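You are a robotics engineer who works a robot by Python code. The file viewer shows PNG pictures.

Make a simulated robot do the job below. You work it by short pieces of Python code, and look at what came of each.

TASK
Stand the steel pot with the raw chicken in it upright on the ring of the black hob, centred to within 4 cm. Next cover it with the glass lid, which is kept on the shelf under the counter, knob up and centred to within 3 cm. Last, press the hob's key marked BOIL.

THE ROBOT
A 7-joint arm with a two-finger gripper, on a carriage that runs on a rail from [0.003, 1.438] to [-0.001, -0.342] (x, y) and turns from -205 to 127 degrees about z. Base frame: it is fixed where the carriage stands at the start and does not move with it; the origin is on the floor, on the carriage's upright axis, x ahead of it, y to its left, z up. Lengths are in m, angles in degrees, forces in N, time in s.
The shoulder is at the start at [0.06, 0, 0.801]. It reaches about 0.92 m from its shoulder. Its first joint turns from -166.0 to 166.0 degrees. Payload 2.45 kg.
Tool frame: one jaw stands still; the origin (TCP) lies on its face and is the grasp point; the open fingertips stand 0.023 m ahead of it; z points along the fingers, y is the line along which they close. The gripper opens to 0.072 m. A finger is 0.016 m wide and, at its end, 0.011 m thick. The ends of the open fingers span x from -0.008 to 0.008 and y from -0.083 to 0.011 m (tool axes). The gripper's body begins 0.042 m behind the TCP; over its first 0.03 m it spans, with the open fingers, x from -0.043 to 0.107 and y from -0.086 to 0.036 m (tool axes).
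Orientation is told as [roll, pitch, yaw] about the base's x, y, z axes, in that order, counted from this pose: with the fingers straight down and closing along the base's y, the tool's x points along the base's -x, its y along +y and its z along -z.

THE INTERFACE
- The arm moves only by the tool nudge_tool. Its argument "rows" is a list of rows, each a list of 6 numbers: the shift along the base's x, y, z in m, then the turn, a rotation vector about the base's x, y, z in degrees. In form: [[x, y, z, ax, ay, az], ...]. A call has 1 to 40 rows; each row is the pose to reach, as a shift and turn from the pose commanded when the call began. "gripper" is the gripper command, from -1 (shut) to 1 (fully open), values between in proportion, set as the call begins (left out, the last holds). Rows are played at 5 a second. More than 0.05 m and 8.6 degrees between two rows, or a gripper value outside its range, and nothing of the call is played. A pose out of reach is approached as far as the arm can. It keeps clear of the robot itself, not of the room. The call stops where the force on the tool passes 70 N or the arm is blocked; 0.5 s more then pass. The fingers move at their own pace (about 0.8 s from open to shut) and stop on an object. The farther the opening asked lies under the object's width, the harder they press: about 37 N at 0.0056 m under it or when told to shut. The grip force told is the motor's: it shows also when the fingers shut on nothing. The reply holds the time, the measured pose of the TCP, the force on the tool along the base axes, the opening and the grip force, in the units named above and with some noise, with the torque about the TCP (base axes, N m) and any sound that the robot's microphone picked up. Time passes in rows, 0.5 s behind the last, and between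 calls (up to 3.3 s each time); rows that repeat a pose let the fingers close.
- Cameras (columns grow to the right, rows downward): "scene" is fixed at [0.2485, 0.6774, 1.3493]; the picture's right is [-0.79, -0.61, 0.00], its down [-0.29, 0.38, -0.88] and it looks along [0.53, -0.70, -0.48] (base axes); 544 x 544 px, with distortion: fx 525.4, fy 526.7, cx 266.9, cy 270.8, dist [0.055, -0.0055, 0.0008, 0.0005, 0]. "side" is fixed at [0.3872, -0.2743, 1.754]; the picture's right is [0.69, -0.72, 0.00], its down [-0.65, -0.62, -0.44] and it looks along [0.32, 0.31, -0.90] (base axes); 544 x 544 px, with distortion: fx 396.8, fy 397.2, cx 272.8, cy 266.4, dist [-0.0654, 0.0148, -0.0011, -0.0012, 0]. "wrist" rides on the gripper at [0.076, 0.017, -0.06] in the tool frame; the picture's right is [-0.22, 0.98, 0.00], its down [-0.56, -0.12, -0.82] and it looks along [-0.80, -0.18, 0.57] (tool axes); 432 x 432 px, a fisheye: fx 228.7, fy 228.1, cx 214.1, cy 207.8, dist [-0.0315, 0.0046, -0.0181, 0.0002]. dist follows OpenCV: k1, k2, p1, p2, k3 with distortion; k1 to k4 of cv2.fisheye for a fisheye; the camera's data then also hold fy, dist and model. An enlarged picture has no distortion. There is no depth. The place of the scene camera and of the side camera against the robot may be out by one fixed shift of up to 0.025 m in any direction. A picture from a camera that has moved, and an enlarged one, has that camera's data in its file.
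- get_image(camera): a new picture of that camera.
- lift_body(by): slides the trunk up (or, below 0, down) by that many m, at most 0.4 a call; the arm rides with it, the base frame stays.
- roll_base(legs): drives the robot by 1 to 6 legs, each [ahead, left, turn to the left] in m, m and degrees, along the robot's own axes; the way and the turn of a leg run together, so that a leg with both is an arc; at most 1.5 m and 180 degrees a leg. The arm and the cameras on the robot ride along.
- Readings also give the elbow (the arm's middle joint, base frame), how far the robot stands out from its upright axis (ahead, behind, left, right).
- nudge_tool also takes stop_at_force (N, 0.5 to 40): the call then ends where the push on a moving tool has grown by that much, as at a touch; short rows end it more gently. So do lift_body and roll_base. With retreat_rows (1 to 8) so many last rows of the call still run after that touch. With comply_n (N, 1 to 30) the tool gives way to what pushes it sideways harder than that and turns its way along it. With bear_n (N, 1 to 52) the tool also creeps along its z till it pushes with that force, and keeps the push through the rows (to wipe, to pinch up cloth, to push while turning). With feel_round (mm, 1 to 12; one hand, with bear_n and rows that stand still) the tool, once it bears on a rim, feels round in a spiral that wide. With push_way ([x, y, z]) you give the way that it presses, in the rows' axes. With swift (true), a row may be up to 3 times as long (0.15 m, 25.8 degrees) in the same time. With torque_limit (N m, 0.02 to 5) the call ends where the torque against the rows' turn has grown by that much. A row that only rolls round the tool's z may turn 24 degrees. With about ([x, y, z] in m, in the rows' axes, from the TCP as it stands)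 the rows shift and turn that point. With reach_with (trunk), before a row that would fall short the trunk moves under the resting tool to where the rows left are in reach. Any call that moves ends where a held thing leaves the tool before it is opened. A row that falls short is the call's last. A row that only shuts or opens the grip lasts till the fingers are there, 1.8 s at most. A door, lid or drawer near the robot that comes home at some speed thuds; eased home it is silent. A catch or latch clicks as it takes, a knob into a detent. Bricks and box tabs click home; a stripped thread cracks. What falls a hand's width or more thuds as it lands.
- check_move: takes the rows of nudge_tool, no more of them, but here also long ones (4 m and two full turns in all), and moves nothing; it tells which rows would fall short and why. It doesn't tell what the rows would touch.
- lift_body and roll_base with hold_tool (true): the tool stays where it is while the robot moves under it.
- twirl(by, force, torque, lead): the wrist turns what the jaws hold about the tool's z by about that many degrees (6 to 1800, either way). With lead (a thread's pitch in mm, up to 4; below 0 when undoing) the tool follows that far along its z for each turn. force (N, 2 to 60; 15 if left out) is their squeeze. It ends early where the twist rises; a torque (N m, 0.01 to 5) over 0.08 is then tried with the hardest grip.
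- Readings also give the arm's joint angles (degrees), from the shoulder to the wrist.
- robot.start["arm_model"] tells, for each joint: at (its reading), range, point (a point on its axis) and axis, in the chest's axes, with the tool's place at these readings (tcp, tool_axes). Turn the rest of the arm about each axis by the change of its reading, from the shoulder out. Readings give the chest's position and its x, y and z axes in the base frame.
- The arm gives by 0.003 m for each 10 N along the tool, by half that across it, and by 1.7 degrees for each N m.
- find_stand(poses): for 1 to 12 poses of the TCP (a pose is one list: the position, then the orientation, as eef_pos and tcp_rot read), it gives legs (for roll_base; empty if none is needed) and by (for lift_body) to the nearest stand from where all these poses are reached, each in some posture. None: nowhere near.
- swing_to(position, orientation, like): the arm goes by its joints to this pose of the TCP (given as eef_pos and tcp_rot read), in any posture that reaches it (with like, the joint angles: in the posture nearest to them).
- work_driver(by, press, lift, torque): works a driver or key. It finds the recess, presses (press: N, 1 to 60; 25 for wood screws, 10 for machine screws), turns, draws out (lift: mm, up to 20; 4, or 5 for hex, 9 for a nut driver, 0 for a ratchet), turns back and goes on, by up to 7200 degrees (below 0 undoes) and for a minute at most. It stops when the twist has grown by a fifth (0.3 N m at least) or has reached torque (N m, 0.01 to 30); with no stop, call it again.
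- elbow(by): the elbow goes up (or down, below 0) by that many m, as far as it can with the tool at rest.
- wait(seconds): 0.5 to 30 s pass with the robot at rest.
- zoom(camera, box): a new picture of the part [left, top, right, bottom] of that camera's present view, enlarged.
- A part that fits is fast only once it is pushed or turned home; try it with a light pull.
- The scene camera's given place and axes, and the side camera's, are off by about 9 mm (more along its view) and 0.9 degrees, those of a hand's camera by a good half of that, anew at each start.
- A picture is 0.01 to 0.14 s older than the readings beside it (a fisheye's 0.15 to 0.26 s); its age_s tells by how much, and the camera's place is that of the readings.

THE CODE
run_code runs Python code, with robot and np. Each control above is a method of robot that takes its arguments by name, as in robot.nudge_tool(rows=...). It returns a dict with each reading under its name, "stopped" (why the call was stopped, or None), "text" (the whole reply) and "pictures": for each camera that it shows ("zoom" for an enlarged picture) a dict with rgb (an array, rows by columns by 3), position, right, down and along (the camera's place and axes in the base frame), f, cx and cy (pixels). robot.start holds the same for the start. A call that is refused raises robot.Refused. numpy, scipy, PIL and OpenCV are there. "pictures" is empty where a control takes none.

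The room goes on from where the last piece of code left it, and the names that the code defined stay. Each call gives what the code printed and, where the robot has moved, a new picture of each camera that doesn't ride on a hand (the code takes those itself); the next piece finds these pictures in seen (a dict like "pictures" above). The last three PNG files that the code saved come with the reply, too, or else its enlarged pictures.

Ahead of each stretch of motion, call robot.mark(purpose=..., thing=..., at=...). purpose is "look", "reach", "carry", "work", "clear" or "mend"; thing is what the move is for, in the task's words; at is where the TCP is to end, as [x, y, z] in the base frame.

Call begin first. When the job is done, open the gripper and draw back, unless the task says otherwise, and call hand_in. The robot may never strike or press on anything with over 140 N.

Request:
begin()

```text
The code runs in /workdir/runs/start0.
time: 0.0
eef_pos: [0.4773, 0.0052, 1.05]
tcp_rot: [0.0, 0.0, 0.0]
wrist_force: [0.1, -0.1, 0.2]
wrist_torque: [-0.01, 0.0, 0.03]
grip_width: 0.0719
grip_force: 0.0
joint angles: [-1.1, 7.9, -0.5, 82.8, -34.7, 108.5, -34.2]
elbow: [0.1507, 0.0008, 1.1983]
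trunk travel left (down, up): [-0.284, 0.306]
robot x, y, heading: [0.0017, -0.0017, 0.1]
stands out: [0.541, 0.228, 1.648, 0.552]
chest position: [0.0007, 0.0005, 0.8003]
chest axes: [[1.0, 0.0, 0.0], [0.0, 1.0, 0.0], [0.0, 0.0, 1.0]]
at 0 s; pictures: scene, side
```

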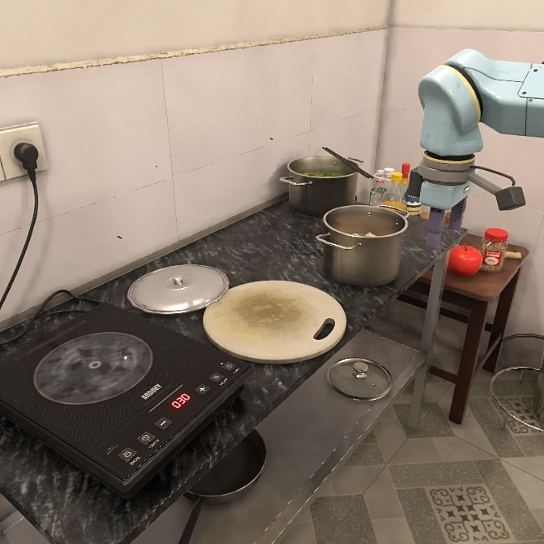

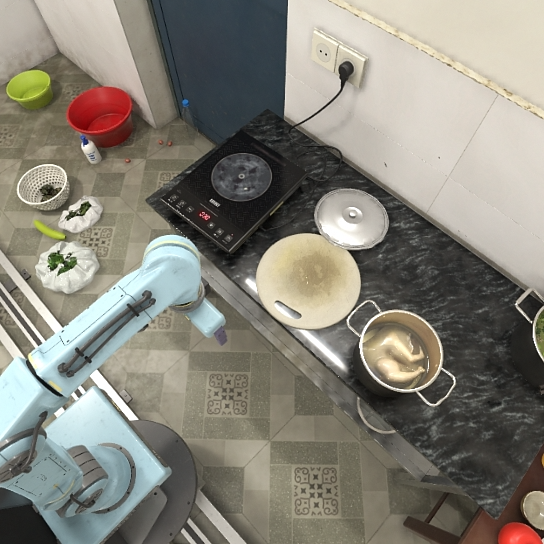

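```python
from PIL import Image
import cv2
print(robot.start.keys())
print(robot.start['arm_model'])
print(robot.start['text'])
S0=robot.start['pictures']
for k,v in S0.items(): print(k,{a:b for a,b in v.items() if a!='rgb'})
Z={}
def zm(name,cam,box):
    r=robot.zoom(camera=cam,box=box)
    p=r['pictures']['zoom']; Z[name]=p
    Image.fromarray(p['rgb']).save(name+'.png')
    print(name,p['rgb'].shape,{a:b for a,b in p.items() if a!='rgb'})
    return p
zm('side_pot','side',[335,285,465,415])
zm('scene_pot','scene',[305,180,425,300])
zm('scene_lid','scene',[310,330,410,430])
```

```text
dict_keys(['stopped', 'text', 'time', 'eef_pos', 'tcp_rot', 'wrist_force', 'wrist_torque', 'grip_width', 'grip_force', 'joint angles', 'elbow', 'trunk travel left (down, up)', 'robot x, y, heading', 'stands out', 'chest position', 'chest axes', 'pictures', 'arm_model'])
{'at': [-1.12, 7.86, -0.5, 82.85, -34.71, 108.49, -34.16], 'range': [[-164.0, 164.0], [-84.0, 118.0], [-147.0, 147.0], [2.0, 147.0], [-164.0, 164.0], [-164.0, 164.0], [-172.0, 172.0]], 'point': [[0.06, 0.0, -0.1684], [0.06, 0.0, 0.0], [0.0766, 0.0003, 0.1206], [0.1534, 0.0015, 0.3968], [0.2576, 0.0027, 0.4338], [0.4779, 0.0051, 0.4311], [0.4779, 0.0051, 0.3611]], 'axis': [[0.0, 0.0, -1.0], [-0.0196, 0.9998, 0.0], [0.1367, 0.0027, 0.9906], [-0.011, 0.9999, -0.0012], [0.9999, 0.0109, -0.0123], [0.4862, 0.7166, -0.5], [0.0001, 0.0001, -1.0]], 'slides': [False, False, False, False, False, False, False], 'tcp': [0.478, 0.0051, 0.2495], 'tool_axes': [[-1.0, 0.0, -0.0001], [0.0, 1.0, 0.0001], [0.0001, 0.0001, -1.0]]}
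time: 0.0
eef_pos: [0.4773, 0.0052, 1.05]
tcp_rot: [0.0, 0.0, 0.0]
wrist_force: [0.1, -0.1, 0.2]
wrist_torque: [-0.01, 0.0, 0.03]
grip_width: 0.0719
grip_force: 0.0
joint angles: [-1.1, 7.9, -0.5, 82.8, -34.7, 108.5, -34.2]
elbow: [0.1507, 0.0008, 1.1983]
trunk travel left (down, up): [-0.284, 0.306]
robot x, y, heading: [0.0017, -0.0017, 0.1]
stands out: [0.541, 0.228, 1.648, 0.552]
chest position: [0.0007, 0.0005, 0.8003]
chest axes: [[1.0, 0.0, 0.0], [0.0, 1.0, 0.0], [0.0, 0.0, 1.0]]
scene {'position': array([0.2485, 0.6774, 1.3493]), 'right': array([-0.7938, -0.6082,  0.    ]), 'down': array([-0.2922,  0.3813, -0.8771]), 'along': array([ 0.5334, -0.6962, -0.4804]), 'f': 525.4, 'cx': 266.9, 'cy': 270.8, 'fy': 526.7, 'dist': array([ 0.055 , -0.0055,  0.0008,  0.0005,  0.    ]), 'model': 'radial', 'age_s': 0.103}
wrist {'position': array([0.4014, 0.0219, 1.1101]), 'right': array([0.2171, 0.9761, 0.    ]), 'down': array([ 0.5607, -0.1247,  0.8186]), 'along': array([ 0.7991, -0.1778, -0.5744]), 'f': 228.7, 'cx': 214.1, 'cy': 207.8, 'fy': 228.1, 'dist': array([-0.0315,  0.0046, -0.0181,  0.0002]), 'model': 'fisheye', 'age_s': 0.2}
side {'position': array([ 0.3872, -0.2743,  1.754 ]), 'right': array([ 0.691 , -0.7228,  0.    ]), 'down': array([-0.6482, -0.6197, -0.4425]), 'along': array([ 0.3199,  0.3058, -0.8967]), 'f': 396.8, 'cx': 272.8, 'cy': 266.4, 'fy': 397.2, 'dist': array([-0.0654,  0.0148, -0.0011, -0.0012,  0.    ]), 'model': 'radial', 'age_s': 0.098}
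side_pot (544, 544, 3) {'position': array([ 0.3872, -0.2743,  1.754 ]), 'right': array([ 0.691 , -0.7228,  0.    ]), 'down': array([-0.6482, -0.6197, -0.4425]), 'along': array([ 0.3199,  0.3058, -0.8967]), 'f': 1598.3, 'cx': -251.5, 'cy': -73.0, 'age_s': 0.098}
scene_pot (544, 544, 3) {'position': array([0.2485, 0.6774, 1.3493]), 'right': array([-0.7938, -0.6082,  0.    ]), 'down': array([-0.2922,  0.3813, -0.8771]), 'along': array([ 0.5334, -0.6962, -0.4804]), 'f': 2390.0, 'cx': -172.2, 'cy': 411.4, 'age_s': 0.103}
scene_lid (544, 544, 3) {'position': array([0.2485, 0.6774, 1.3493]), 'right': array([-0.7938, -0.6082,  0.    ]), 'down': array([-0.2922,  0.3813, -0.8771]), 'along': array([ 0.5334, -0.6962, -0.4804]), 'f': 2871.9, 'cx': -234.1, 'cy': -320.1, 'age_s': 0.103}
at 0 s; pictures: side_pot.png, scene_pot.png, scene_lid.png
```

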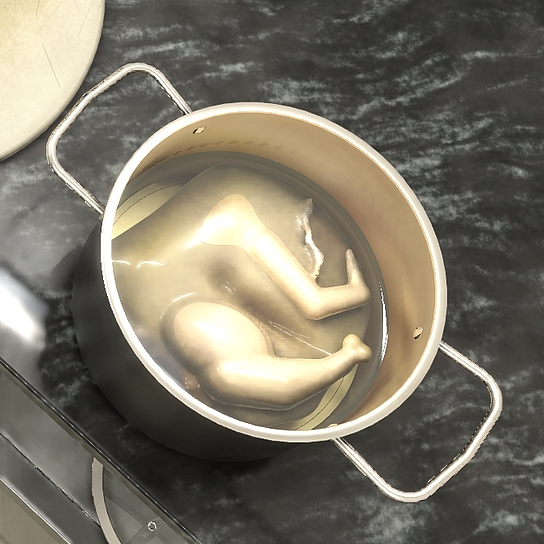

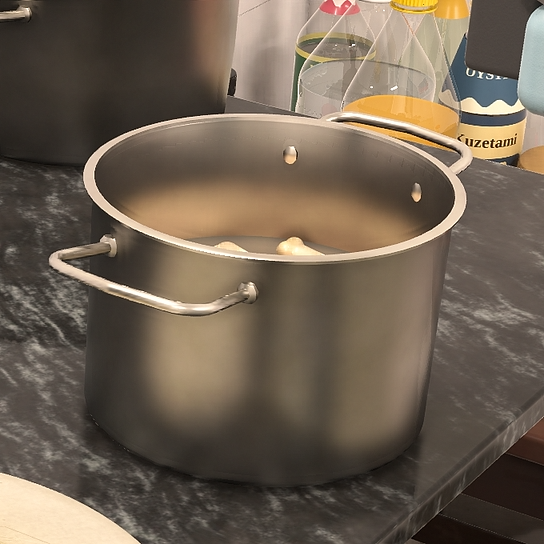

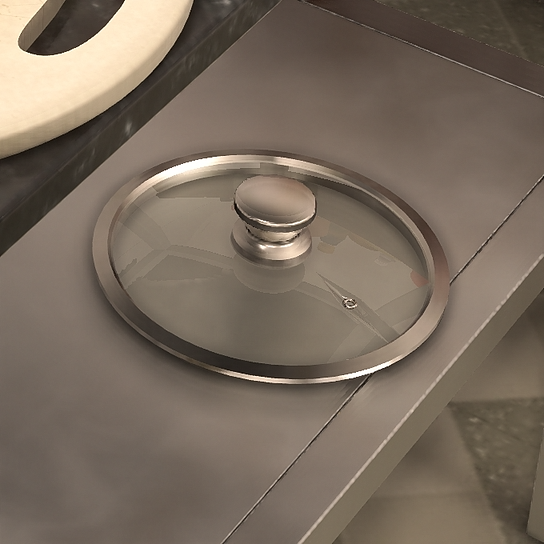

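```python
zm('side_hob','side',[150,115,320,285])
zm('scene_keys','scene',[100,345,250,495])
r=robot.get_image(camera='wrist'); W0=r['pictures']['wrist']; Image.fromarray(W0['rgb']).resize((864,864),Image.LANCZOS).save('w0.png')
```

```text
side_hob (544, 544, 3) {'position': array([ 0.3872, -0.2743,  1.754 ]), 'right': array([ 0.691 , -0.7228,  0.    ]), 'down': array([-0.6482, -0.6197, -0.4425]), 'along': array([ 0.3199,  0.3058, -0.8967]), 'f': 1254.1, 'cx': 392.9, 'cy': 484.5, 'age_s': 0.098}
scene_keys (544, 544, 3) {'position': array([0.2485, 0.6774, 1.3493]), 'right': array([-0.7938, -0.6082,  0.    ]), 'down': array([-0.2922,  0.3813, -0.8771]), 'along': array([ 0.5334, -0.6962, -0.4804]), 'f': 1916.6, 'cx': 605.0, 'cy': -265.8, 'age_s': 0.103}
at 0 s; pictures: side_hob.png, scene_keys.png, w0.png
```

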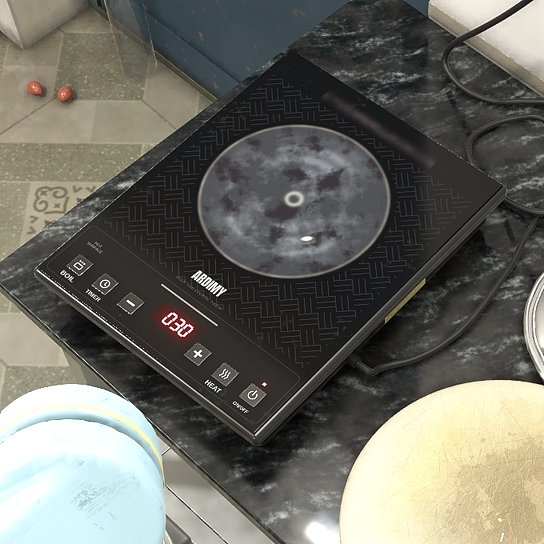

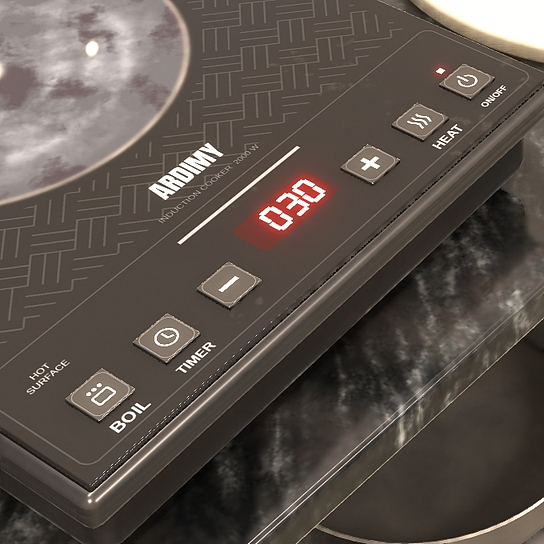

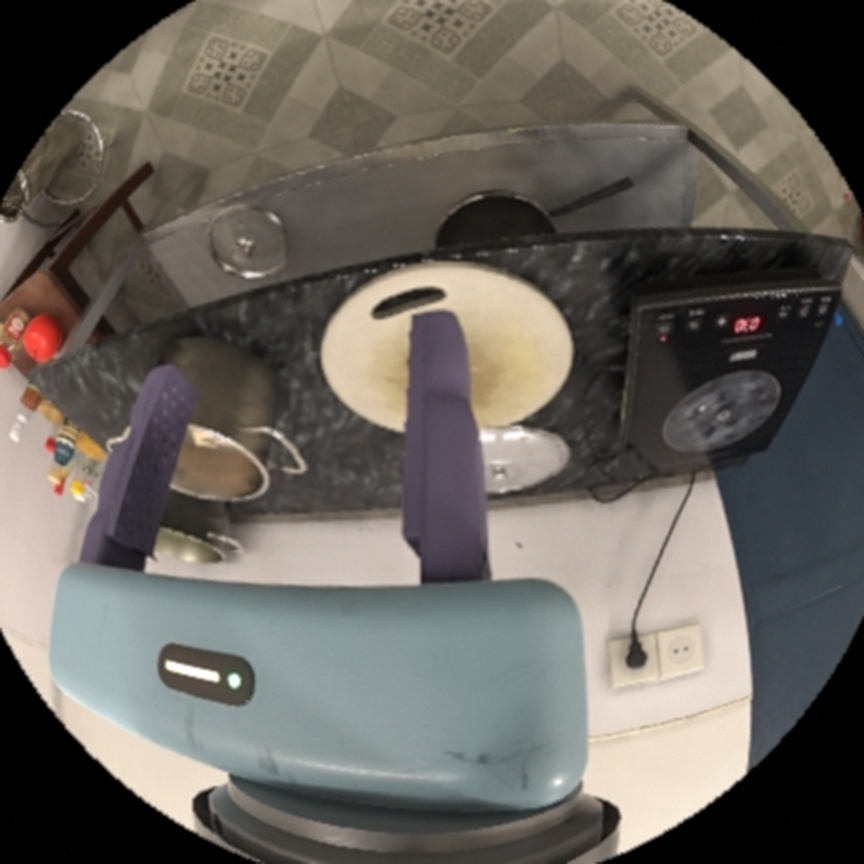

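```python
from scipy.optimize import least_squares
from scipy.spatial.transform import Rotation as Rot
np.set_printoptions(precision=4,suppress=True)
def ray(p,u,v):
    K=np.array([[p['f'],0,p['cx']],[0,p.get('fy',p['f']),p['cy']],[0,0,1.]])
    pt=np.array([[[u,v]]],float)
    if p.get('model')=='fisheye':
        x=(u-p['cx'])/p['f']; y=(v-p['cy'])/p['fy']; td=np.hypot(x,y); k=p['dist']
        ts=np.linspace(0,1.35,5000); tds=ts*(1+k[0]*ts**2+k[1]*ts**4+k[2]*ts**6+k[3]*ts**8)
        th=np.interp(td,tds,ts); d=np.array([x/td*np.sin(th),y/td*np.sin(th),np.cos(th)])
    elif p.get('model')=='radial':
        x,y=cv2.undistortPoints(pt,K,np.array(p['dist']))[0,0]; d=np.array([x,y,1])
    else:
        d=np.array([(u-p['cx'])/p['f'],(v-p['cy'])/p.get('fy',p['f']),1])
    d=d[0]*p['right']+d[1]*p['down']+d[2]*p['along']
    return np.array(p['position']),d/np.linalg.norm(d)
def proj(p,X):
    X=np.atleast_2d(X)-p['position']
    c=np.stack([X@p['right'],X@p['down'],X@p['along']],1)
    if p.get('model')=='fisheye':
        r=np.hypot(c[:,0],c[:,1]); th=np.arctan2(r,c[:,2]); k=p['dist']
        td=th*(1+k[0]*th**2+k[1]*th**4+k[2]*th**6+k[3]*th**8); x=c[:,0]/r*td; y=c[:,1]/r*td
    else:
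        x=c[:,0]/c[:,2]; y=c[:,1]/c[:,2]
        if p.get('model')=='radial':
            k1,k2,p1,p2,k3=p['dist']; r2=x*x+y*y; s=1+k1*r2+k2*r2**2+k3*r2**3
            x,y=x*s+2*p1*x*y+p2*(r2+2*x*x), y*s+p1*(r2+2*y*y)+2*p2*x*y
    return np.stack([p['f']*x+p['cx'],p.get('fy',p['f'])*y+p['cy']],1)
def tri(*obs):
    A=np.zeros((3,3));b=np.zeros(3);rs=[ray(*o) for o in obs]
    for o,d in rs:
        M=np.eye(3)-np.outer(d,d);A+=M;b+=M@o
    X=np.linalg.solve(A,b)
    return X,np.array([np.linalg.norm(np.cross(X-o,d)) for o,d in rs])
def onz(p,u,v,z):
    o,d=ray(p,u,v); return o+d*(z-o[2])/d[2]
sh,sk=Z['side_hob'],Z['scene_keys']
for n,a,b in [('boil',(80,265),(101,395)),('timer',(105,284),(167,337)),('minus',(130,303),(229,285)),('plus',(198,354),(371,163)),('heat',(225,374),(420,122)),('onoff',(253,395),(467,81))]:
    print(n,tri((sh,*a),(sk,*b)))
print('ring',tri((sh,294,199),(S0['scene'],95,364.5)),tri((sh,294,199),(S0['scene'],95,364.5),(W0,362,208)))
sp,cp=Z['side_pot'],Z['scene_pot']
print('rivet',tri((sp,418,333),(cp,290,154)))
print('rivet2',tri((sp,334,426),(cp,417,192)))
print('lid knob',tri((Z['scene_lid'],275,198),(W0,244/2,247/2)))
zm('scene_hob','scene',[0,290,220,510])
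zm('w_lid','wrist',[84,82,164,162])
zm('w_hob','wrist',[300,120,432,252])
```

```text
boil (array([0.684 , 0.4034, 0.8193]), array([0.001, 0.001]))
timer (array([0.6861, 0.371 , 0.8194]), array([0.0009, 0.0009]))
minus (array([0.6879, 0.3392, 0.8191]), array([0.0012, 0.0012]))
plus (array([0.6939, 0.2559, 0.818 ]), array([0.0014, 0.0014]))
heat (array([0.6962, 0.2241, 0.8172]), array([0.0018, 0.0018]))
onoff (array([0.6986, 0.1912, 0.8169]), array([0.0018, 0.0018]))
ring (array([0.8704, 0.3165, 0.818 ]), array([0.0023, 0.0023])) (array([0.8741, 0.3122, 0.8208]), array([0.0049, 0.0071, 0.0103]))
rivet (array([ 0.7773, -0.4123,  0.8584]), array([0.0044, 0.0044]))
rivet2 (array([ 0.7027, -0.4074,  0.858 ]), array([0.0053, 0.0053]))
lid knob (array([ 0.7596, -0.4192,  0.3985]), array([0.0044, 0.0044]))
scene_hob (544, 544, 3) {'position': array([0.2485, 0.6774, 1.3493]), 'right': array([-0.7938, -0.6082,  0.    ]), 'down': array([-0.2922,  0.3813, -0.8771]), 'along': array([ 0.5334, -0.6962, -0.4804]), 'f': 1316.1, 'cx': 660.1, 'cy': -46.8, 'age_s': 0.103}
w_lid (432, 432, 3) {'position': array([0.4014, 0.0219, 1.1101]), 'right': array([0.2171, 0.9761, 0.    ]), 'down': array([ 0.5607, -0.1247,  0.8186]), 'along': array([ 0.7991, -0.1778, -0.5744]), 'f': 813.9, 'cx': 616.1, 'cy': 598.8, 'age_s': 0.2}
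w_hob (432, 432, 3) {'position': array([0.4014, 0.0219, 1.1101]), 'right': array([0.2171, 0.9761, 0.    ]), 'down': array([ 0.5607, -0.1247,  0.8186]), 'along': array([ 0.7991, -0.1778, -0.5744]), 'f': 307.6, 'cx': -122.6, 'cy': 277.7, 'age_s': 0.2}
at 0 s; pictures: scene_hob.png, w_lid.png, w_hob.png
```

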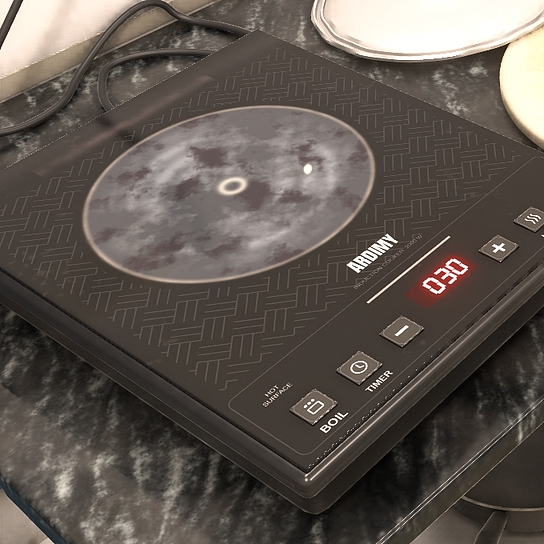

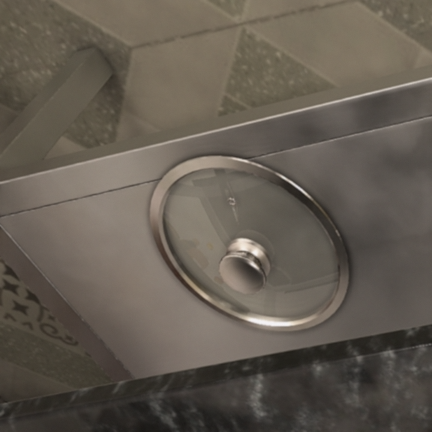

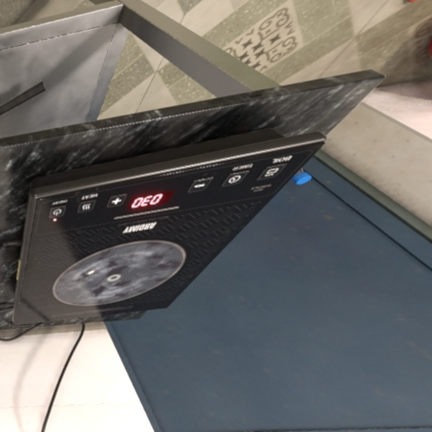

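```python
zm('scene_grip','scene',[400,150,530,280])
zm('side_grip','side',[170,280,250,360])
zm('w_pot','wrist',[45,155,165,275])
```

```text
scene_grip (544, 544, 3) {'position': array([0.2485, 0.6774, 1.3493]), 'right': array([-0.7938, -0.6082,  0.    ]), 'down': array([-0.2922,  0.3813, -0.8771]), 'along': array([ 0.5334, -0.6962, -0.4804]), 'f': 2216.1, 'cx': -554.2, 'cy': 505.3, 'age_s': 0.103}
side_grip (544, 544, 3) {'position': array([ 0.3872, -0.2743,  1.754 ]), 'right': array([ 0.691 , -0.7228,  0.    ]), 'down': array([-0.6482, -0.6197, -0.4425]), 'along': array([ 0.3199,  0.3058, -0.8967]), 'f': 2671.4, 'cx': 697.3, 'cy': -91.2, 'age_s': 0.098}
w_pot (432, 432, 3) {'position': array([0.4014, 0.0219, 1.1101]), 'right': array([0.2171, 0.9761, 0.    ]), 'down': array([ 0.5607, -0.1247,  0.8186]), 'along': array([ 0.7991, -0.1778, -0.5744]), 'f': 562.2, 'cx': 554.7, 'cy': 190.5, 'age_s': 0.2}
at 0 s; pictures: scene_grip.png, side_grip.png, w_pot.png
```

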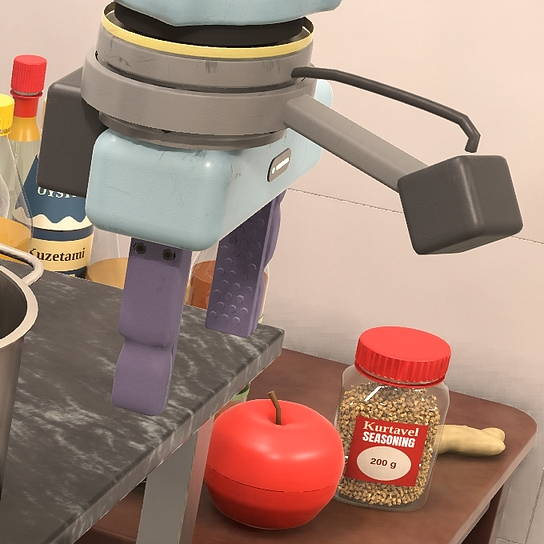

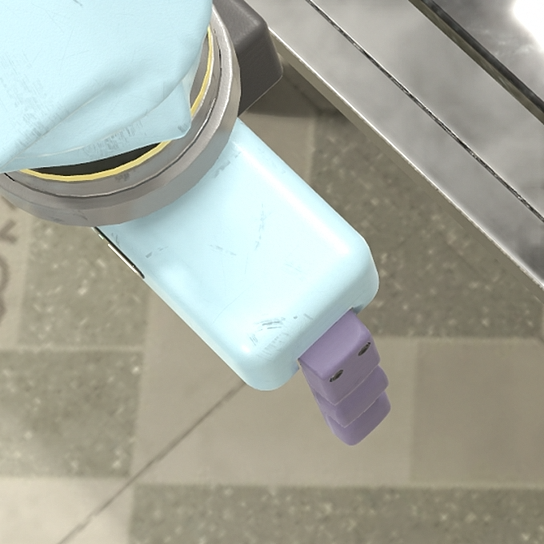

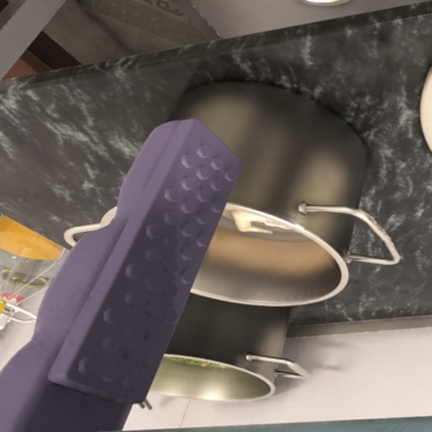

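```python
zm('scene_shelf','scene',[270,220,500,450])
zm('side_shelf','side',[320,360,504,544])
zm('side_lid','side',[340,375,420,455])
```

```text
scene_shelf (544, 544, 3) {'position': array([0.2485, 0.6774, 1.3493]), 'right': array([-0.7938, -0.6082,  0.    ]), 'down': array([-0.2922,  0.3813, -0.8771]), 'along': array([ 0.5334, -0.6962, -0.4804]), 'f': 1252.6, 'cx': -6.5, 'cy': 120.7, 'age_s': 0.103}
side_shelf (544, 544, 3) {'position': array([ 0.3872, -0.2743,  1.754 ]), 'right': array([ 0.691 , -0.7228,  0.    ]), 'down': array([-0.6482, -0.6197, -0.4425]), 'along': array([ 0.3199,  0.3058, -0.8967]), 'f': 1087.0, 'cx': -127.5, 'cy': -257.7, 'age_s': 0.098}
side_lid (544, 544, 3) {'position': array([ 0.3872, -0.2743,  1.754 ]), 'right': array([ 0.691 , -0.7228,  0.    ]), 'down': array([-0.6482, -0.6197, -0.4425]), 'along': array([ 0.3199,  0.3058, -0.8967]), 'f': 2568.2, 'cx': -436.6, 'cy': -708.0, 'age_s': 0.098}
at 0 s; pictures: scene_shelf.png, side_shelf.png, side_lid.png
```

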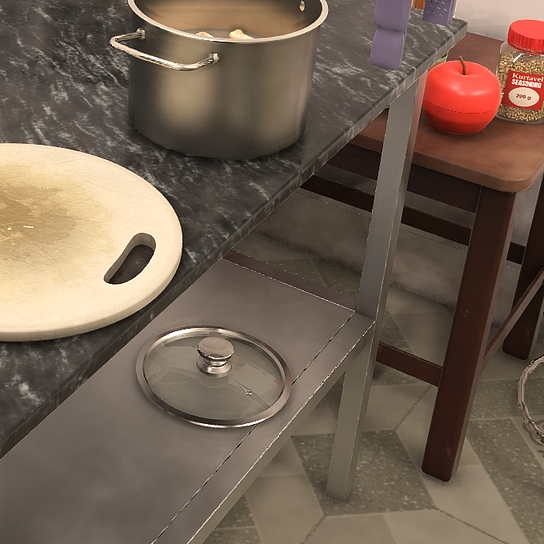

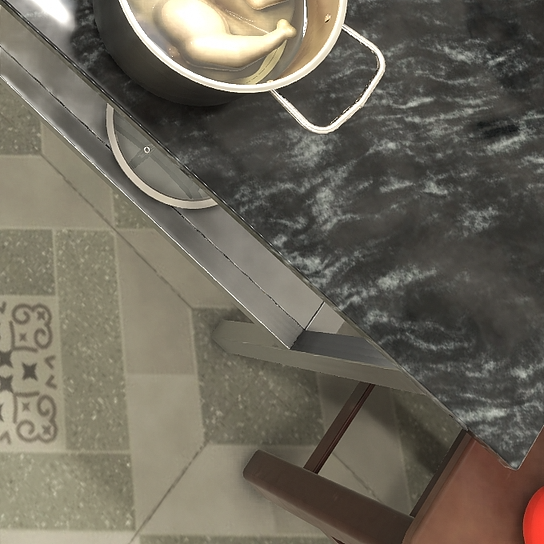

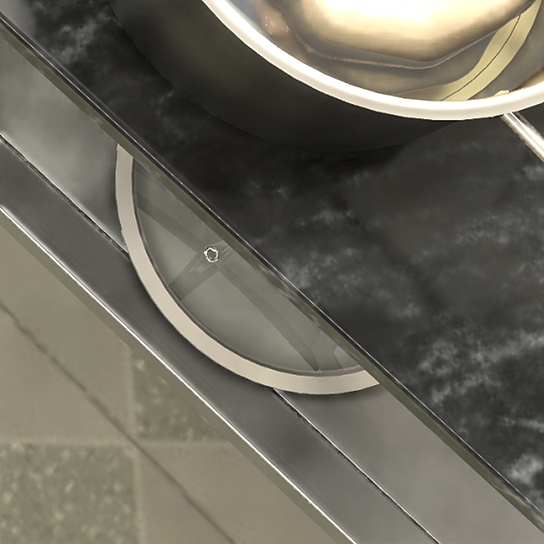

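```python
camof=lambda n: 'scene' if n.startswith('scene') else 'side' if n.startswith('side') else 'wrist'
OBS={
'boil':[('side_hob',80,265),('scene_keys',101,395),('w_hob',272,172)],
'timer':[('side_hob',105,284),('scene_keys',167,337),('w_hob',235,179)],
'minus':[('side_hob',130,303),('scene_keys',229,285),('w_hob',201,186)],
'plus':[('side_hob',198,354),('scene_keys',371,163),('w_hob',118,202)],
'heat':[('side_hob',225,374),('scene_keys',420,122),('w_hob',87,208)],
'onoff':[('side_hob',253,395),('scene_keys',467,81),('w_hob',57,213)],
'ring':[('side_hob',294,199),('scene_hob',232,185),('w_hob',113,277)],
'vent':[('scene_lid',349,303),('side_lid',212,254),('w_lid',232,201)],
'knob':[('scene_lid',275,198),('w_lid',241,275)],
'riv1':[('side_pot',418,333),('scene_pot',290,154)],
'riv2':[('side_pot',334,426),('scene_pot',417,192)],
'riv3':[('scene_pot',249,292),('w_pot',303,208)],
'ccorner':[('scene_grip',283,331),('side_shelf',519,467)],
}
KNOWN=[('scene_grip',136,410,[0.4773,0.0162,1.027]),('scene_grip',227,333,[0.4773,-0.0668,1.027]),('side_grip',372,427,[0.4773,-0.0778,1.027])]
CORR={'scene':np.zeros(6),'side':np.zeros(6),'wrist':np.zeros(6)}
def fix(p,cam,C=None):
    c=(C or CORR)[cam]; q=dict(p)
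    M=np.stack([p['right'],p['down'],p['along']],1)
    q['position']=p['position']+M@c[:3]
    M2=M@Rot.from_rotvec(c[3:]).as_matrix()
    q['right'],q['down'],q['along']=M2.T
    return q
def BA(extra=None,verbose=True):
    names=list(OBS)
    X0=[tri(*[(Z[n],u,v) for n,u,v in OBS[k]])[0] for k in names]
    def res(x,show=False):
        C={'scene':x[:6],'side':x[6:12],'wrist':x[12:18]}; r=[]
        P={}
        def g(n):
            if n not in P: P[n]=fix(Z[n],camof(n),C)
            return P[n]
        pts={k:x[18+3*i:21+3*i] for i,k in enumerate(names)}
        for k in names:
            for n,u,v in OBS[k]:
                e=proj(g(n),pts[k])[0]-[u,v]; r+=list(e/1.5)
                if show: print(k,n,e.round(1),pts[k])
        for n,u,v,X in KNOWN:
            e=proj(g(n),np.array(X))[0]-[u,v]; r+=list(e/4)
            if show: print('known',n,e.round(1))
        zs=np.array([pts[k][2] for k in ['boil','timer','minus','plus','heat','onoff']]); r+=list((zs-zs.mean())/0.0005)
        r.append((pts['ring'][2]-zs.mean()+0.001)/0.0015)
        r.append((pts['riv1'][2]-pts['riv2'][2])/0.001); r.append((pts['riv1'][2]-pts['riv3'][2])/0.0015)
        for c,(s,a) in {'scene':(0.012,0.009),'side':(0.012,0.009),'wrist':(0.003,0.005)}.items():
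            r+=list(C[c][:3]/s)+list(C[c][3:]/a)
        return np.array(r)
    s=least_squares(res,np.r_[np.zeros(18),np.ravel(X0)],x_scale=0.01)
    if verbose: res(s.x,True)
    CORR.update({'scene':s.x[:6],'side':s.x[6:12],'wrist':s.x[12:18]}); print(CORR,s.cost)
    return {k:s.x[18+3*i:21+3*i] for i,k in enumerate(names)}
PT=BA()
F=lambda n: fix(Z[n],camof(n))
```

```text
boil side_hob [-0.4  0.3] [0.6993 0.4009 0.8144]
boil scene_keys [-0.1  0.1] [0.6993 0.4009 0.8144]
boil w_hob [-0.4  0.3] [0.6993 0.4009 0.8144]
timer side_hob [0.2 0. ] [0.7017 0.368  0.8145]
timer scene_keys [0.1 0.4] [0.7017 0.368  0.8145]
timer w_hob [-0.2  0.4] [0.7017 0.368  0.8145]
minus side_hob [0.2 0.2] [0.7034 0.3357 0.8145]
minus scene_keys [-0.1  0.2] [0.7034 0.3357 0.8145]
minus w_hob [-0.4 -0.3] [0.7034 0.3357 0.8145]
plus side_hob [-0.1 -0.2] [0.7088 0.2518 0.8145]
plus scene_keys [-0.1  0.1] [0.7088 0.2518 0.8145]
plus w_hob [-0.7 -0.7] [0.7088 0.2518 0.8145]
heat side_hob [-0.3 -0. ] [0.7109 0.2195 0.8143]
heat scene_keys [-0.1 -0.8] [0.7109 0.2195 0.8143]
heat w_hob [ 0.5 -1.2] [0.7109 0.2195 0.8143]
onoff side_hob [-0.1 -0.2] [0.7132 0.1863 0.8142]
onoff scene_keys [ 0.1 -0.8] [0.7132 0.1863 0.8142]
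onoff w_hob [ 1.  -0.6] [0.7132 0.1863 0.8142]
ring side_hob [0.4 0.1] [0.8893 0.3128 0.8132]
ring scene_hob [0.2 0.3] [0.8893 0.3128 0.8132]
ring w_hob [0.7 0.9] [0.8893 0.3128 0.8132]
vent scene_lid [0.1 0.1] [ 0.7291 -0.4302  0.3458]
vent side_lid [ 0.  -0.1] [ 0.7291 -0.4302  0.3458]
vent w_lid [-0.2  0.1] [ 0.7291 -0.4302  0.3458]
knob scene_lid [0.1 0.1] [ 0.7854 -0.4478  0.3766]
knob w_lid [0.  0.2] [ 0.7854 -0.4478  0.3766]
riv1 side_pot [ 0.5 -1.1] [ 0.7913 -0.4224  0.8579]
riv1 scene_pot [1.  0.7] [ 0.7913 -0.4224  0.8579]
riv2 side_pot [-0.5  0.9] [ 0.7155 -0.4168  0.8579]
riv2 scene_pot [-0.9 -0.5] [ 0.7155 -0.4168  0.8579]
riv3 scene_pot [ 0.1 -0.2] [ 0.7256 -0.2575  0.8577]
riv3 w_pot [ 0.2 -0.1] [ 0.7256 -0.2575  0.8577]
ccorner scene_grip [-0.4 -0.1] [ 0.6453 -0.742   0.7439]
ccorner side_shelf [-0.3  0.4] [ 0.6453 -0.742   0.7439]
known scene_grip [0.1 3.3]
known scene_grip [ 1.  -0.8]
known side_grip [ 0.9 -0.7]
{'scene': array([-0.0039, -0.0024,  0.0005,  0.0047, -0.0063,  0.0006]), 'side': array([ 0.0064, -0.0023, -0.0044, -0.0001,  0.0068,  0.0052]), 'wrist': array([ 0.0005, -0.004 ,  0.0011,  0.0016, -0.0007, -0.0035])} 6.113953541508484
at 0 s; pictures: none, as the robot has not moved
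```

```python
def fitcirc(obs,x0):
    def res(x):
        return [np.hypot(*(onz(F(n),u,v,x[2])[:2]-x[:2]))-x[3] for n,pts in obs.items() for u,v in pts]
    s=least_squares(res,x0); return s.x,np.abs(s.fun).max()
rim,e=fitcirc({'side_pot':[(101,250),(250,102),(446,300),(300,442),(190,112),(105,213),(441,342),(335,438),(140,364),(399,178)],
 'scene_pot':[(83,178),(466,200),(260,114),(300,263),(150,235),(400,248)],
 'w_pot':[(349,274),(280,307),(230,300),(250,208)]},[0.75,-0.33,0.87,0.1]); print('rim outer',rim,e)
lid,e=fitcirc({'scene_lid':[(93,245),(450,285),(245,150),(300,384),(150,337),(400,200)],
 'side_lid':[(115,185),(320,394),(150,295),(220,365)],
 'w_lid':[(149,215),(350,275),(215,155),(285,331)]},[0.78,-0.44,0.33,0.1]); print('lid',lid,e)
# pot bottom
for z in (0.74,0.745,0.75): print(z,[np.hypot(*(onz(F('scene_pot'),u,v,z)[:2]-rim[:2])).round(4) for u,v in [(270,486),(150,462),(380,468)]])
for z in (0.858,0.865):
  print([onz(F('side_pot'),u,v,z) for u,v in [(138,66),(52,150),(86,99),(497,395),(410,497),(464,457)]])
print(tri((F('side_pot'),52,150),(F('scene_pot'),195,309)),tri((F('side_pot'),138,66),(F('scene_pot'),55,260)))
print('counter edge',[onz(F('side_shelf'),u,v,0.745) for u,v in [(10,0),(250,230),(500,462)]],[onz(F('side_hob'),u,v,0.745) for u,v in [(0,285),(272,540)]])
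print('shelf edge',[onz(F('side_shelf'),u,v,0.325) for u,v in [(0,76),(291,348)]],[onz(F('scene_shelf'),u,v,0.325) for u,v in [(374,321),(190,540)]])
def overlay(p,curves,name,scale=2):
    im=cv2.resize(p['rgb'],None,fx=scale,fy=scale,interpolation=cv2.INTER_CUBIC).copy()
    for c in curves:
        for u,v in proj(p,c):
            if abs(u)<5000 and abs(v)<5000: cv2.circle(im,(int((u+.5)*scale),int((v+.5)*scale)),1,(255,0,0),-1)
    Image.fromarray(im).save(name)
def circ(x,y,z,r,n=90):
    t=np.linspace(0,2*np.pi,n); return np.stack([x+r*np.cos(t),y+r*np.sin(t),z+0*t],1)
overlay(F('side_pot'),[circ(*rim)],'o1.png');overlay(F('scene_pot'),[circ(*rim),circ(rim[0],rim[1],0.745,rim[3]-0.006)],'o2.png');overlay(F('scene_lid'),[circ(*lid),circ(*PT['knob'],0.021)],'o3.png')
```

```text
rim outer [ 0.7586 -0.3387  0.8785  0.0953] 0.004218295627706259
lid [ 0.785  -0.4469  0.3354  0.0958] 0.0015897514443989763
0.74 [np.float64(0.0666), np.float64(0.0719), np.float64(0.0761)]
0.745 [np.float64(0.0752), np.float64(0.0784), np.float64(0.0804)]
0.75 [np.float64(0.0838), np.float64(0.0852), np.float64(0.0853)]
[array([ 0.8111, -0.2115,  0.858 ]), array([ 0.7339, -0.2067,  0.858 ]), array([ 0.7728, -0.2016,  0.858 ]), array([ 0.7915, -0.4727,  0.858 ]), array([ 0.7132, -0.4672,  0.858 ]), array([ 0.7508, -0.4772,  0.858 ])]
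[array([ 0.8078, -0.212 ,  0.865 ]), array([ 0.7312, -0.2073,  0.865 ]), array([ 0.7699, -0.2022,  0.865 ]), array([ 0.7884, -0.4712,  0.865 ]), array([ 0.7107, -0.4657,  0.865 ]), array([ 0.748 , -0.4756,  0.865 ])]
(array([ 0.7287, -0.2079,  0.8676]), array([0.0015, 0.0015])) (array([ 0.8065, -0.2122,  0.8682]), array([0.0002, 0.0002]))
counter edge [array([ 0.6517, -0.2153,  0.745 ]), array([ 0.6421, -0.4905,  0.745 ]), array([ 0.6382, -0.7291,  0.745 ])] [array([0.6533, 0.4894, 0.745 ]), array([0.6457, 0.1015, 0.745 ])]
shelf edge [array([ 0.6763, -0.2422,  0.325 ]), array([ 0.6745, -0.6841,  0.325 ])] [array([ 0.6733, -0.6826,  0.325 ]), array([ 0.677 , -0.2045,  0.325 ])]
at 0 s; pictures: o1.png, o2.png, o3.png
```

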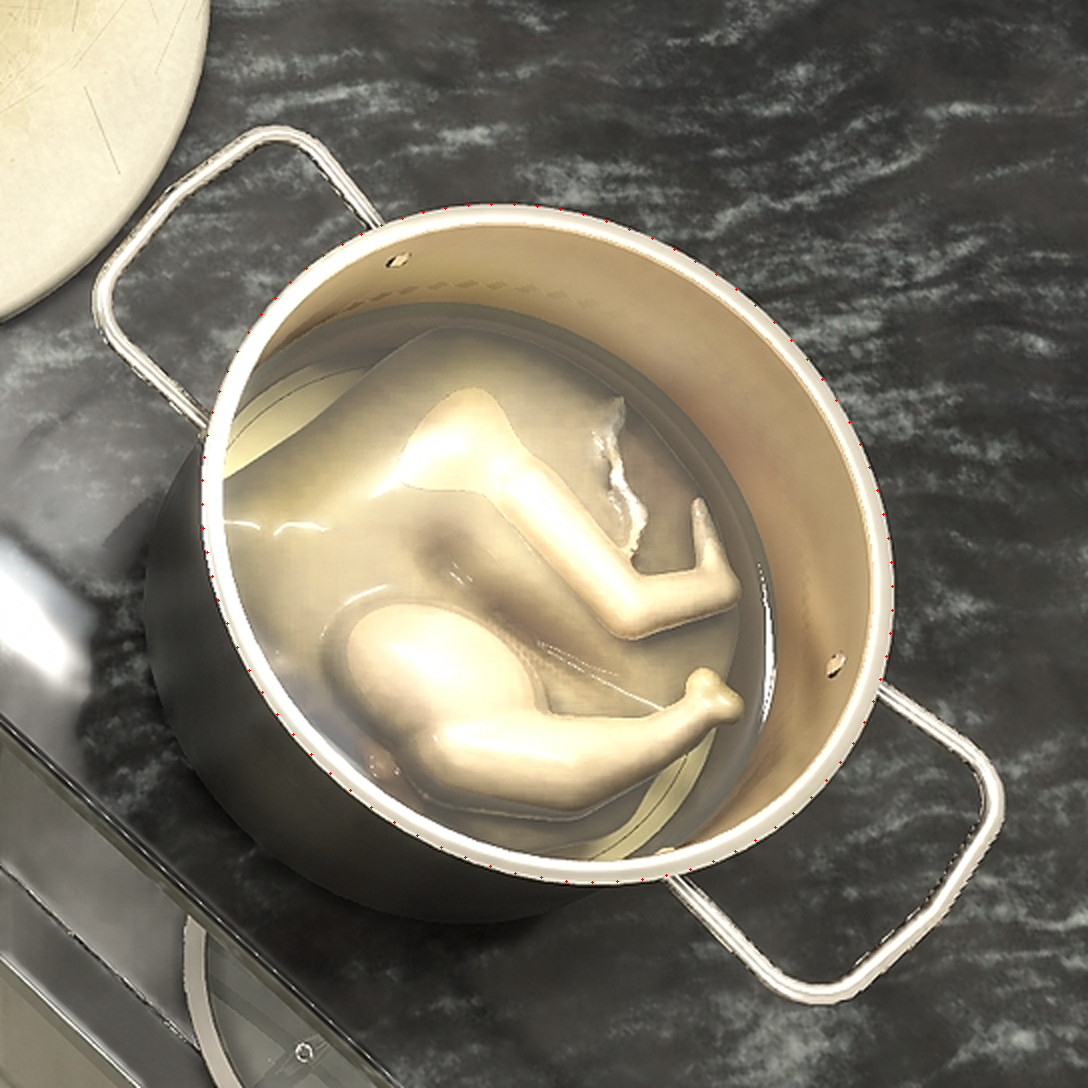

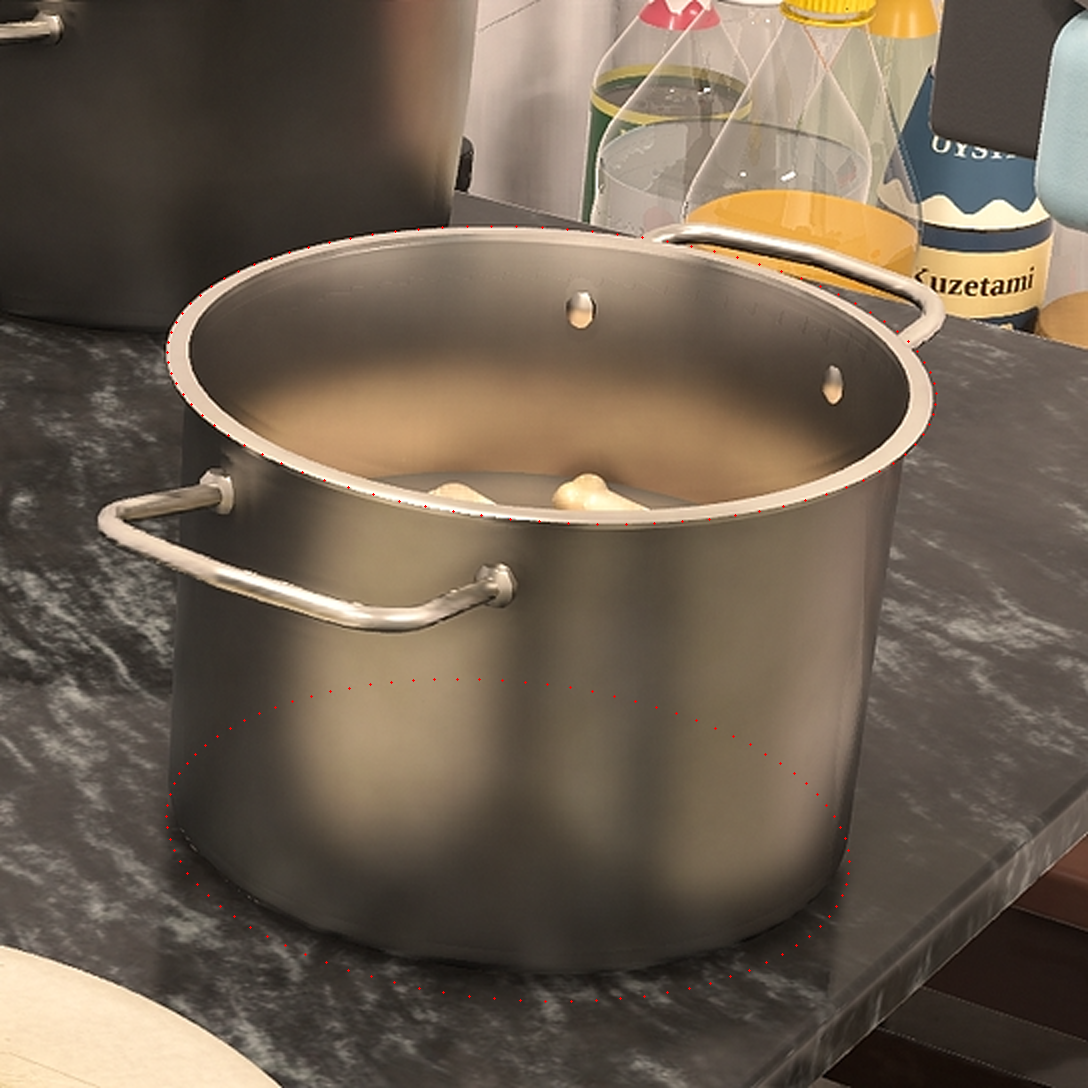

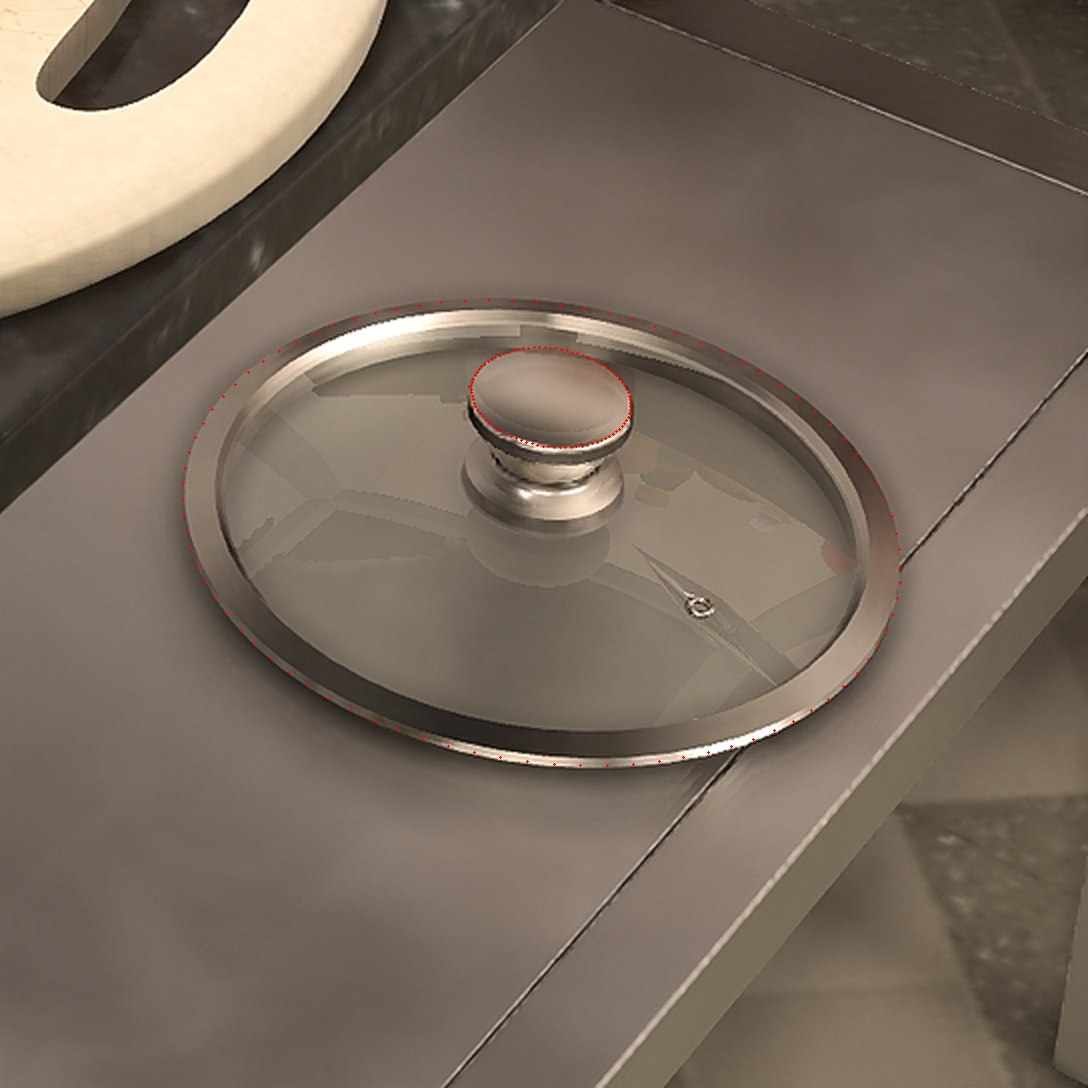

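```python
def oncyl(p,u,v,c,r):
    o,d=ray(p,u,v); a=d[0]**2+d[1]**2; b=2*((o[:2]-c)@d[:2]); cc=((o[:2]-c)**2).sum()-r*r
    t=(-b+np.sqrt(b*b-4*a*cc))/(2*a); return o+t*d
print('inner r',[np.hypot(*(onz(F('scene_pot'),u,v,rim[2])[:2]-rim[:2])) for u,v in [(94.5,178),(454.5,200)]])
print('water',[oncyl(F(n),u,v,rim[:2],0.0893) for n,u,v in [('side_pot',240,152),('side_pot',386,330),('scene_pot',240,236)]])
print('leg tip',tri((F('side_pot'),354,345),(F('scene_pot'),293,243)),'wing',tri((F('side_pot'),360,293),(F('scene_pot'),228,246)))
def ony(p,u,v,y):
    o,d=ray(p,u,v); return o+d*(y-o[1])/d[1]
print('pad',[ony(Z['w_pot'],u,v,0.0052-0.0719)-[0.4773,0.0052,1.05] for u,v in [(195,119),(241,160),(50,380),(143,403)]])
AM=robot.start['arm_model']
def FK(q,chest=np.array([0,0,0.8003]),full=False):
    R=np.eye(3);t=np.zeros(3);pts=[]
    for i in range(7):
        a=np.array(AM['axis'][i]);a/=np.linalg.norm(a);p=np.array(AM['point'][i])
        pts.append(R@p+t+chest)
        Ri=Rot.from_rotvec(a*np.radians(q[i]-AM['at'][i])).as_matrix()
        t=R@(p-Ri@p)+t;R=R@Ri
    P=R@np.array(AM['tcp'])+t+chest; RR=R@np.array(AM['tool_axes']).T
    return (P,RR,np.array(pts)) if full else (P,RR)
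R0=np.diag([-1.,1,-1])
def Rrpy(rpy): return Rot.from_euler('xyz',rpy,degrees=True).as_matrix()@R0
def rpyR(R): return Rot.from_matrix(R@R0.T).as_euler('xyz',degrees=True)
lo,hi=np.array(AM['range']).T
def IK(P,R,q0,chest,w=1e-4):
    q0=np.array(q0,float)
    def res(q):
        p,r=FK(q,chest); return np.r_[(p-P),0.2*Rot.from_matrix(r@R.T).as_rotvec(),w*np.radians(q-q0),3*w*np.radians(q[2])]
    s=least_squares(res,np.clip(q0,lo+.1,hi-.1),bounds=(lo,hi)); return s.x,np.linalg.norm(s.fun[:6])
Rz=lambda a:Rot.from_euler('z',a,degrees=True).as_matrix()
Ry=lambda a:Rot.from_euler('y',a,degrees=True).as_matrix()
Rx=lambda a:Rot.from_euler('x',a,degrees=True).as_matrix()
q0=robot.start['joint angles']
for nm,P,R,ch in [('pot',[0.669,-0.339,0.853],Rz(-90)@R0,[0,0,0.8]),('pot',[0.669,-0.339,0.853],Rz(-90)@R0,[0,0,1.0]),('pot',[0.669,-0.339,0.853],Rz(-90)@R0,[0,0,1.1]),
  ('hob',[0.8,0.313,0.915],Ry(-7)@Rz(-90)@R0,[0,0.31,1.0]),('hob',[0.8,0.313,0.915],Ry(-7)@Rz(-90)@R0,[0,0.31,1.1]),('hob',[0.79,0.313,0.915],Rz(-90)@R0,[0,0.31,1.1]),
  ('lid',[0.78,-0.447,0.378],Ry(-50)@Rz(-180)@R0,[0,-0.34,0.52]),('lid',[0.78,-0.447,0.378],Ry(-42)@Rz(-180)@R0,[0,-0.34,0.52]),('lid',[0.78,-0.447,0.378],Rz(-25)@Ry(-45)@Rz(-180)@R0,[0,-0.1,0.52]),
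  ('lid on',[0.883,0.313,0.985],Ry(-45)@Rz(-180)@R0,[0,0.31,1.0]),('key',[0.70,0.40,0.84],Ry(-0)@Rz(-180)@R0,[0,0.31,1.0])]:
    q,e=IK(np.array(P),R,q0,np.array(ch)); print(nm,ch,q.round(0),round(e,4),FK(q,np.array(ch),True)[2][[3,5]].round(3).tolist()); q0=q
```

```text
inner r [np.float64(0.08969917642389737), np.float64(0.08902373790970888)]
water [array([ 0.8325, -0.2885,  0.8071]), array([ 0.803 , -0.4162,  0.8039]), array([ 0.8115, -0.4107,  0.8085])]
leg tip (array([ 0.7774, -0.4059,  0.8155]), array([0.0004, 0.0004])) wing (array([ 0.8084, -0.3919,  0.81  ]), array([0.0001, 0.0001]))
pad [array([-0.0096, -0.0719, -0.0163]), array([ 0.0043, -0.0719, -0.0165]), array([-0.0118, -0.0719,  0.036 ]), array([ 0.0044, -0.0719,  0.0351])]
pot [0, 0, 0.8] [ 28.  66.  -6.  12. -39. 127.  15.] 0.0011 [[0.398, -0.188, 0.93], [0.668, -0.338, 1.034]]
pot [0, 0, 1.0] [ 29.  66.   0.  48. -22.  78.  39.] 0.0 [[0.397, -0.188, 1.132], [0.669, -0.339, 1.035]]
pot [0, 0, 1.1] [ 29.  74.   0.  47. -19.  68.  42.] 0.0 [[0.41, -0.195, 1.172], [0.669, -0.339, 1.035]]
hob [0, 0.31, 1.0] [ -0.  69.  -1.  31. -25.  87.  65.] 0.0 [[0.452, 0.312, 1.112], [0.778, 0.313, 1.095]]
hob [0, 0.31, 1.1] [ -0.  74.   0.  36. -21.  74.  70.] 0.0 [[0.461, 0.311, 1.173], [0.778, 0.313, 1.095]]
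hob [0, 0.31, 1.1] [ -0.  80.  -0.  24. -27.  91.  63.] 0.0 [[0.466, 0.312, 1.136], [0.79, 0.313, 1.097]]
lid [0, -0.34, 0.52] [ 22.  57.  19.  85.  13. -11. 153.] 0.0 [[0.398, -0.461, 0.713], [0.641, -0.447, 0.495]]
lid [0, -0.34, 0.52] [ 16.  56.  10.  81.  16.   3. 150.] 0.0 [[0.405, -0.43, 0.718], [0.659, -0.447, 0.513]]
lid [0, -0.1, 0.52] [ 24.  65.  -4.  60.  13.  12. 163.] 0.0 [[0.408, -0.259, 0.66], [0.664, -0.393, 0.506]]
lid on [0, 0.31, 1.0] [ -1.  61.  -3.  45.  -5.  34. 170.] 0.0 [[0.433, 0.316, 1.165], [0.755, 0.313, 1.113]]
key [0, 0.31, 1.0] [ -8.  58.  -1.  69. -16.  62. 171.] 0.0 [[0.42, 0.363, 1.184], [0.7, 0.4, 1.022]]
at 0 s; pictures: none, as the robot has not moved
```

```python
from scipy.interpolate import CubicSpline
from scipy.spatial.transform import Slerp
CMD={'p':np.array([0.4773,0.0052,1.05]),'R':R0.copy()}
def bez(ctrl,s):
    c=[np.array(x,float) for x in ctrl]
    while len(c)>1: c=[(1-s)*a+s*b for a,b in zip(c[:-1],c[1:])]
    return c[0]
def mkrows(ctrl,R=None,v=0.04,w=7.0,rs=(0,1),nmin=2):
    # Bezier path from the commanded pose, eased at both ends
    p0,Ra=CMD['p'],CMD['R']; R=Ra if R is None else R
    ctrl=[p0]+[np.array(c,float) for c in ctrl]
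    rv=Rot.from_matrix(R@Ra.T).as_rotvec(degrees=True)
    ss=np.linspace(0,1,400); P=np.array([bez(ctrl,s) for s in ss]); L=np.r_[0,np.cumsum(np.linalg.norm(np.diff(P,axis=0),axis=1))]
    L=L/L[-1] if L[-1]>1e-6 else ss
    tt=np.linspace(0,1,400); vel=np.clip(np.minimum(tt,1-tt)/0.28,0,1); pos=np.cumsum(vel); pos/=pos[-1]
    for n in range(nmin,41):
        f=np.interp(np.arange(1,n+1)/n,tt,pos)
        pts=np.stack([np.interp(f,L,P[:,i]) for i in range(3)],1)-p0
        g=np.clip((f-rs[0])/(rs[1]-rs[0]),0,1)
        rows=np.c_[pts,g[:,None]*rv]; d=np.diff(np.r_[np.zeros((1,6)),rows],axis=0)
        if np.linalg.norm(d[:,:3],axis=1).max()<=v and np.linalg.norm(d[:,3:],axis=1).max()<=w: break
    return rows.round(5).tolist(),ctrl[-1],R
def show(r):
    global LAST
    LAST=r; print(r['text'])
def sync(r): CMD['p']=np.array(r['eef_pos'],float); CMD['R']=Rrpy(r['tcp_rot'])
def go(ctrl,R=None,v=0.04,w=7.0,rs=(0,1),nmin=2,**kw):
    rows,p,R=mkrows(ctrl,R,v,w,rs,nmin)
    r=robot.nudge_tool(rows=rows,**kw); print(len(rows),'rows'); show(r)
    if r['stopped']: sync(r)
    else: CMD['p']=p; CMD['R']=R
    return r
def wimg(name):
    p=robot.get_image(camera='wrist')['pictures']['wrist']; Z[name]=p
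    Image.fromarray(p['rgb']).resize((864,864),Image.LANCZOS).save(name+'.png'); return p
Rg=Ry(-5.5)@Rz(-90)@R0
rows,_,_=mkrows([[0.672,-0.33,1.04],[0.678,-0.3387,0.94]],Rg)
print(len(rows),robot.check_move(rows=rows)['text'])
print(robot.find_stand(poses=[[0.678,-0.3387,0.96,*rpyR(Rg)],[0.672,-0.3387,0.853,*rpyR(Rg)]])['text'])
print(robot.find_stand(poses=[[0.803,0.313,0.96,*rpyR(Ry(-2.5)@Rg)],[0.803,0.313,0.91,*rpyR(Rg)]])['text'])
zm('w_fing','wrist',[180,135,260,215])
```

```text
18 would fall short: row 13, 14, 15, 16, 17, 18 (row 13: the arm is stretched; short by 0.034 m and 7.0 degrees; the last pose is in reach with the trunk moved by 0.1 m; with reach_with the robot looks for a place from which the rows are in reach)
legs: [[-0.0006, -0.3018, 0.0]]
by: 0.3
legs: None
by: None
w_fing (432, 432, 3) {'position': array([0.4014, 0.0219, 1.1101]), 'right': array([0.2171, 0.9761, 0.    ]), 'down': array([ 0.5607, -0.1247,  0.8186]), 'along': array([ 0.7991, -0.1778, -0.5744]), 'f': 1169.7, 'cx': 183.0, 'cy': 394.2, 'age_s': 0.2}
at 0 s; pictures: scene, side, w_fing.png
```

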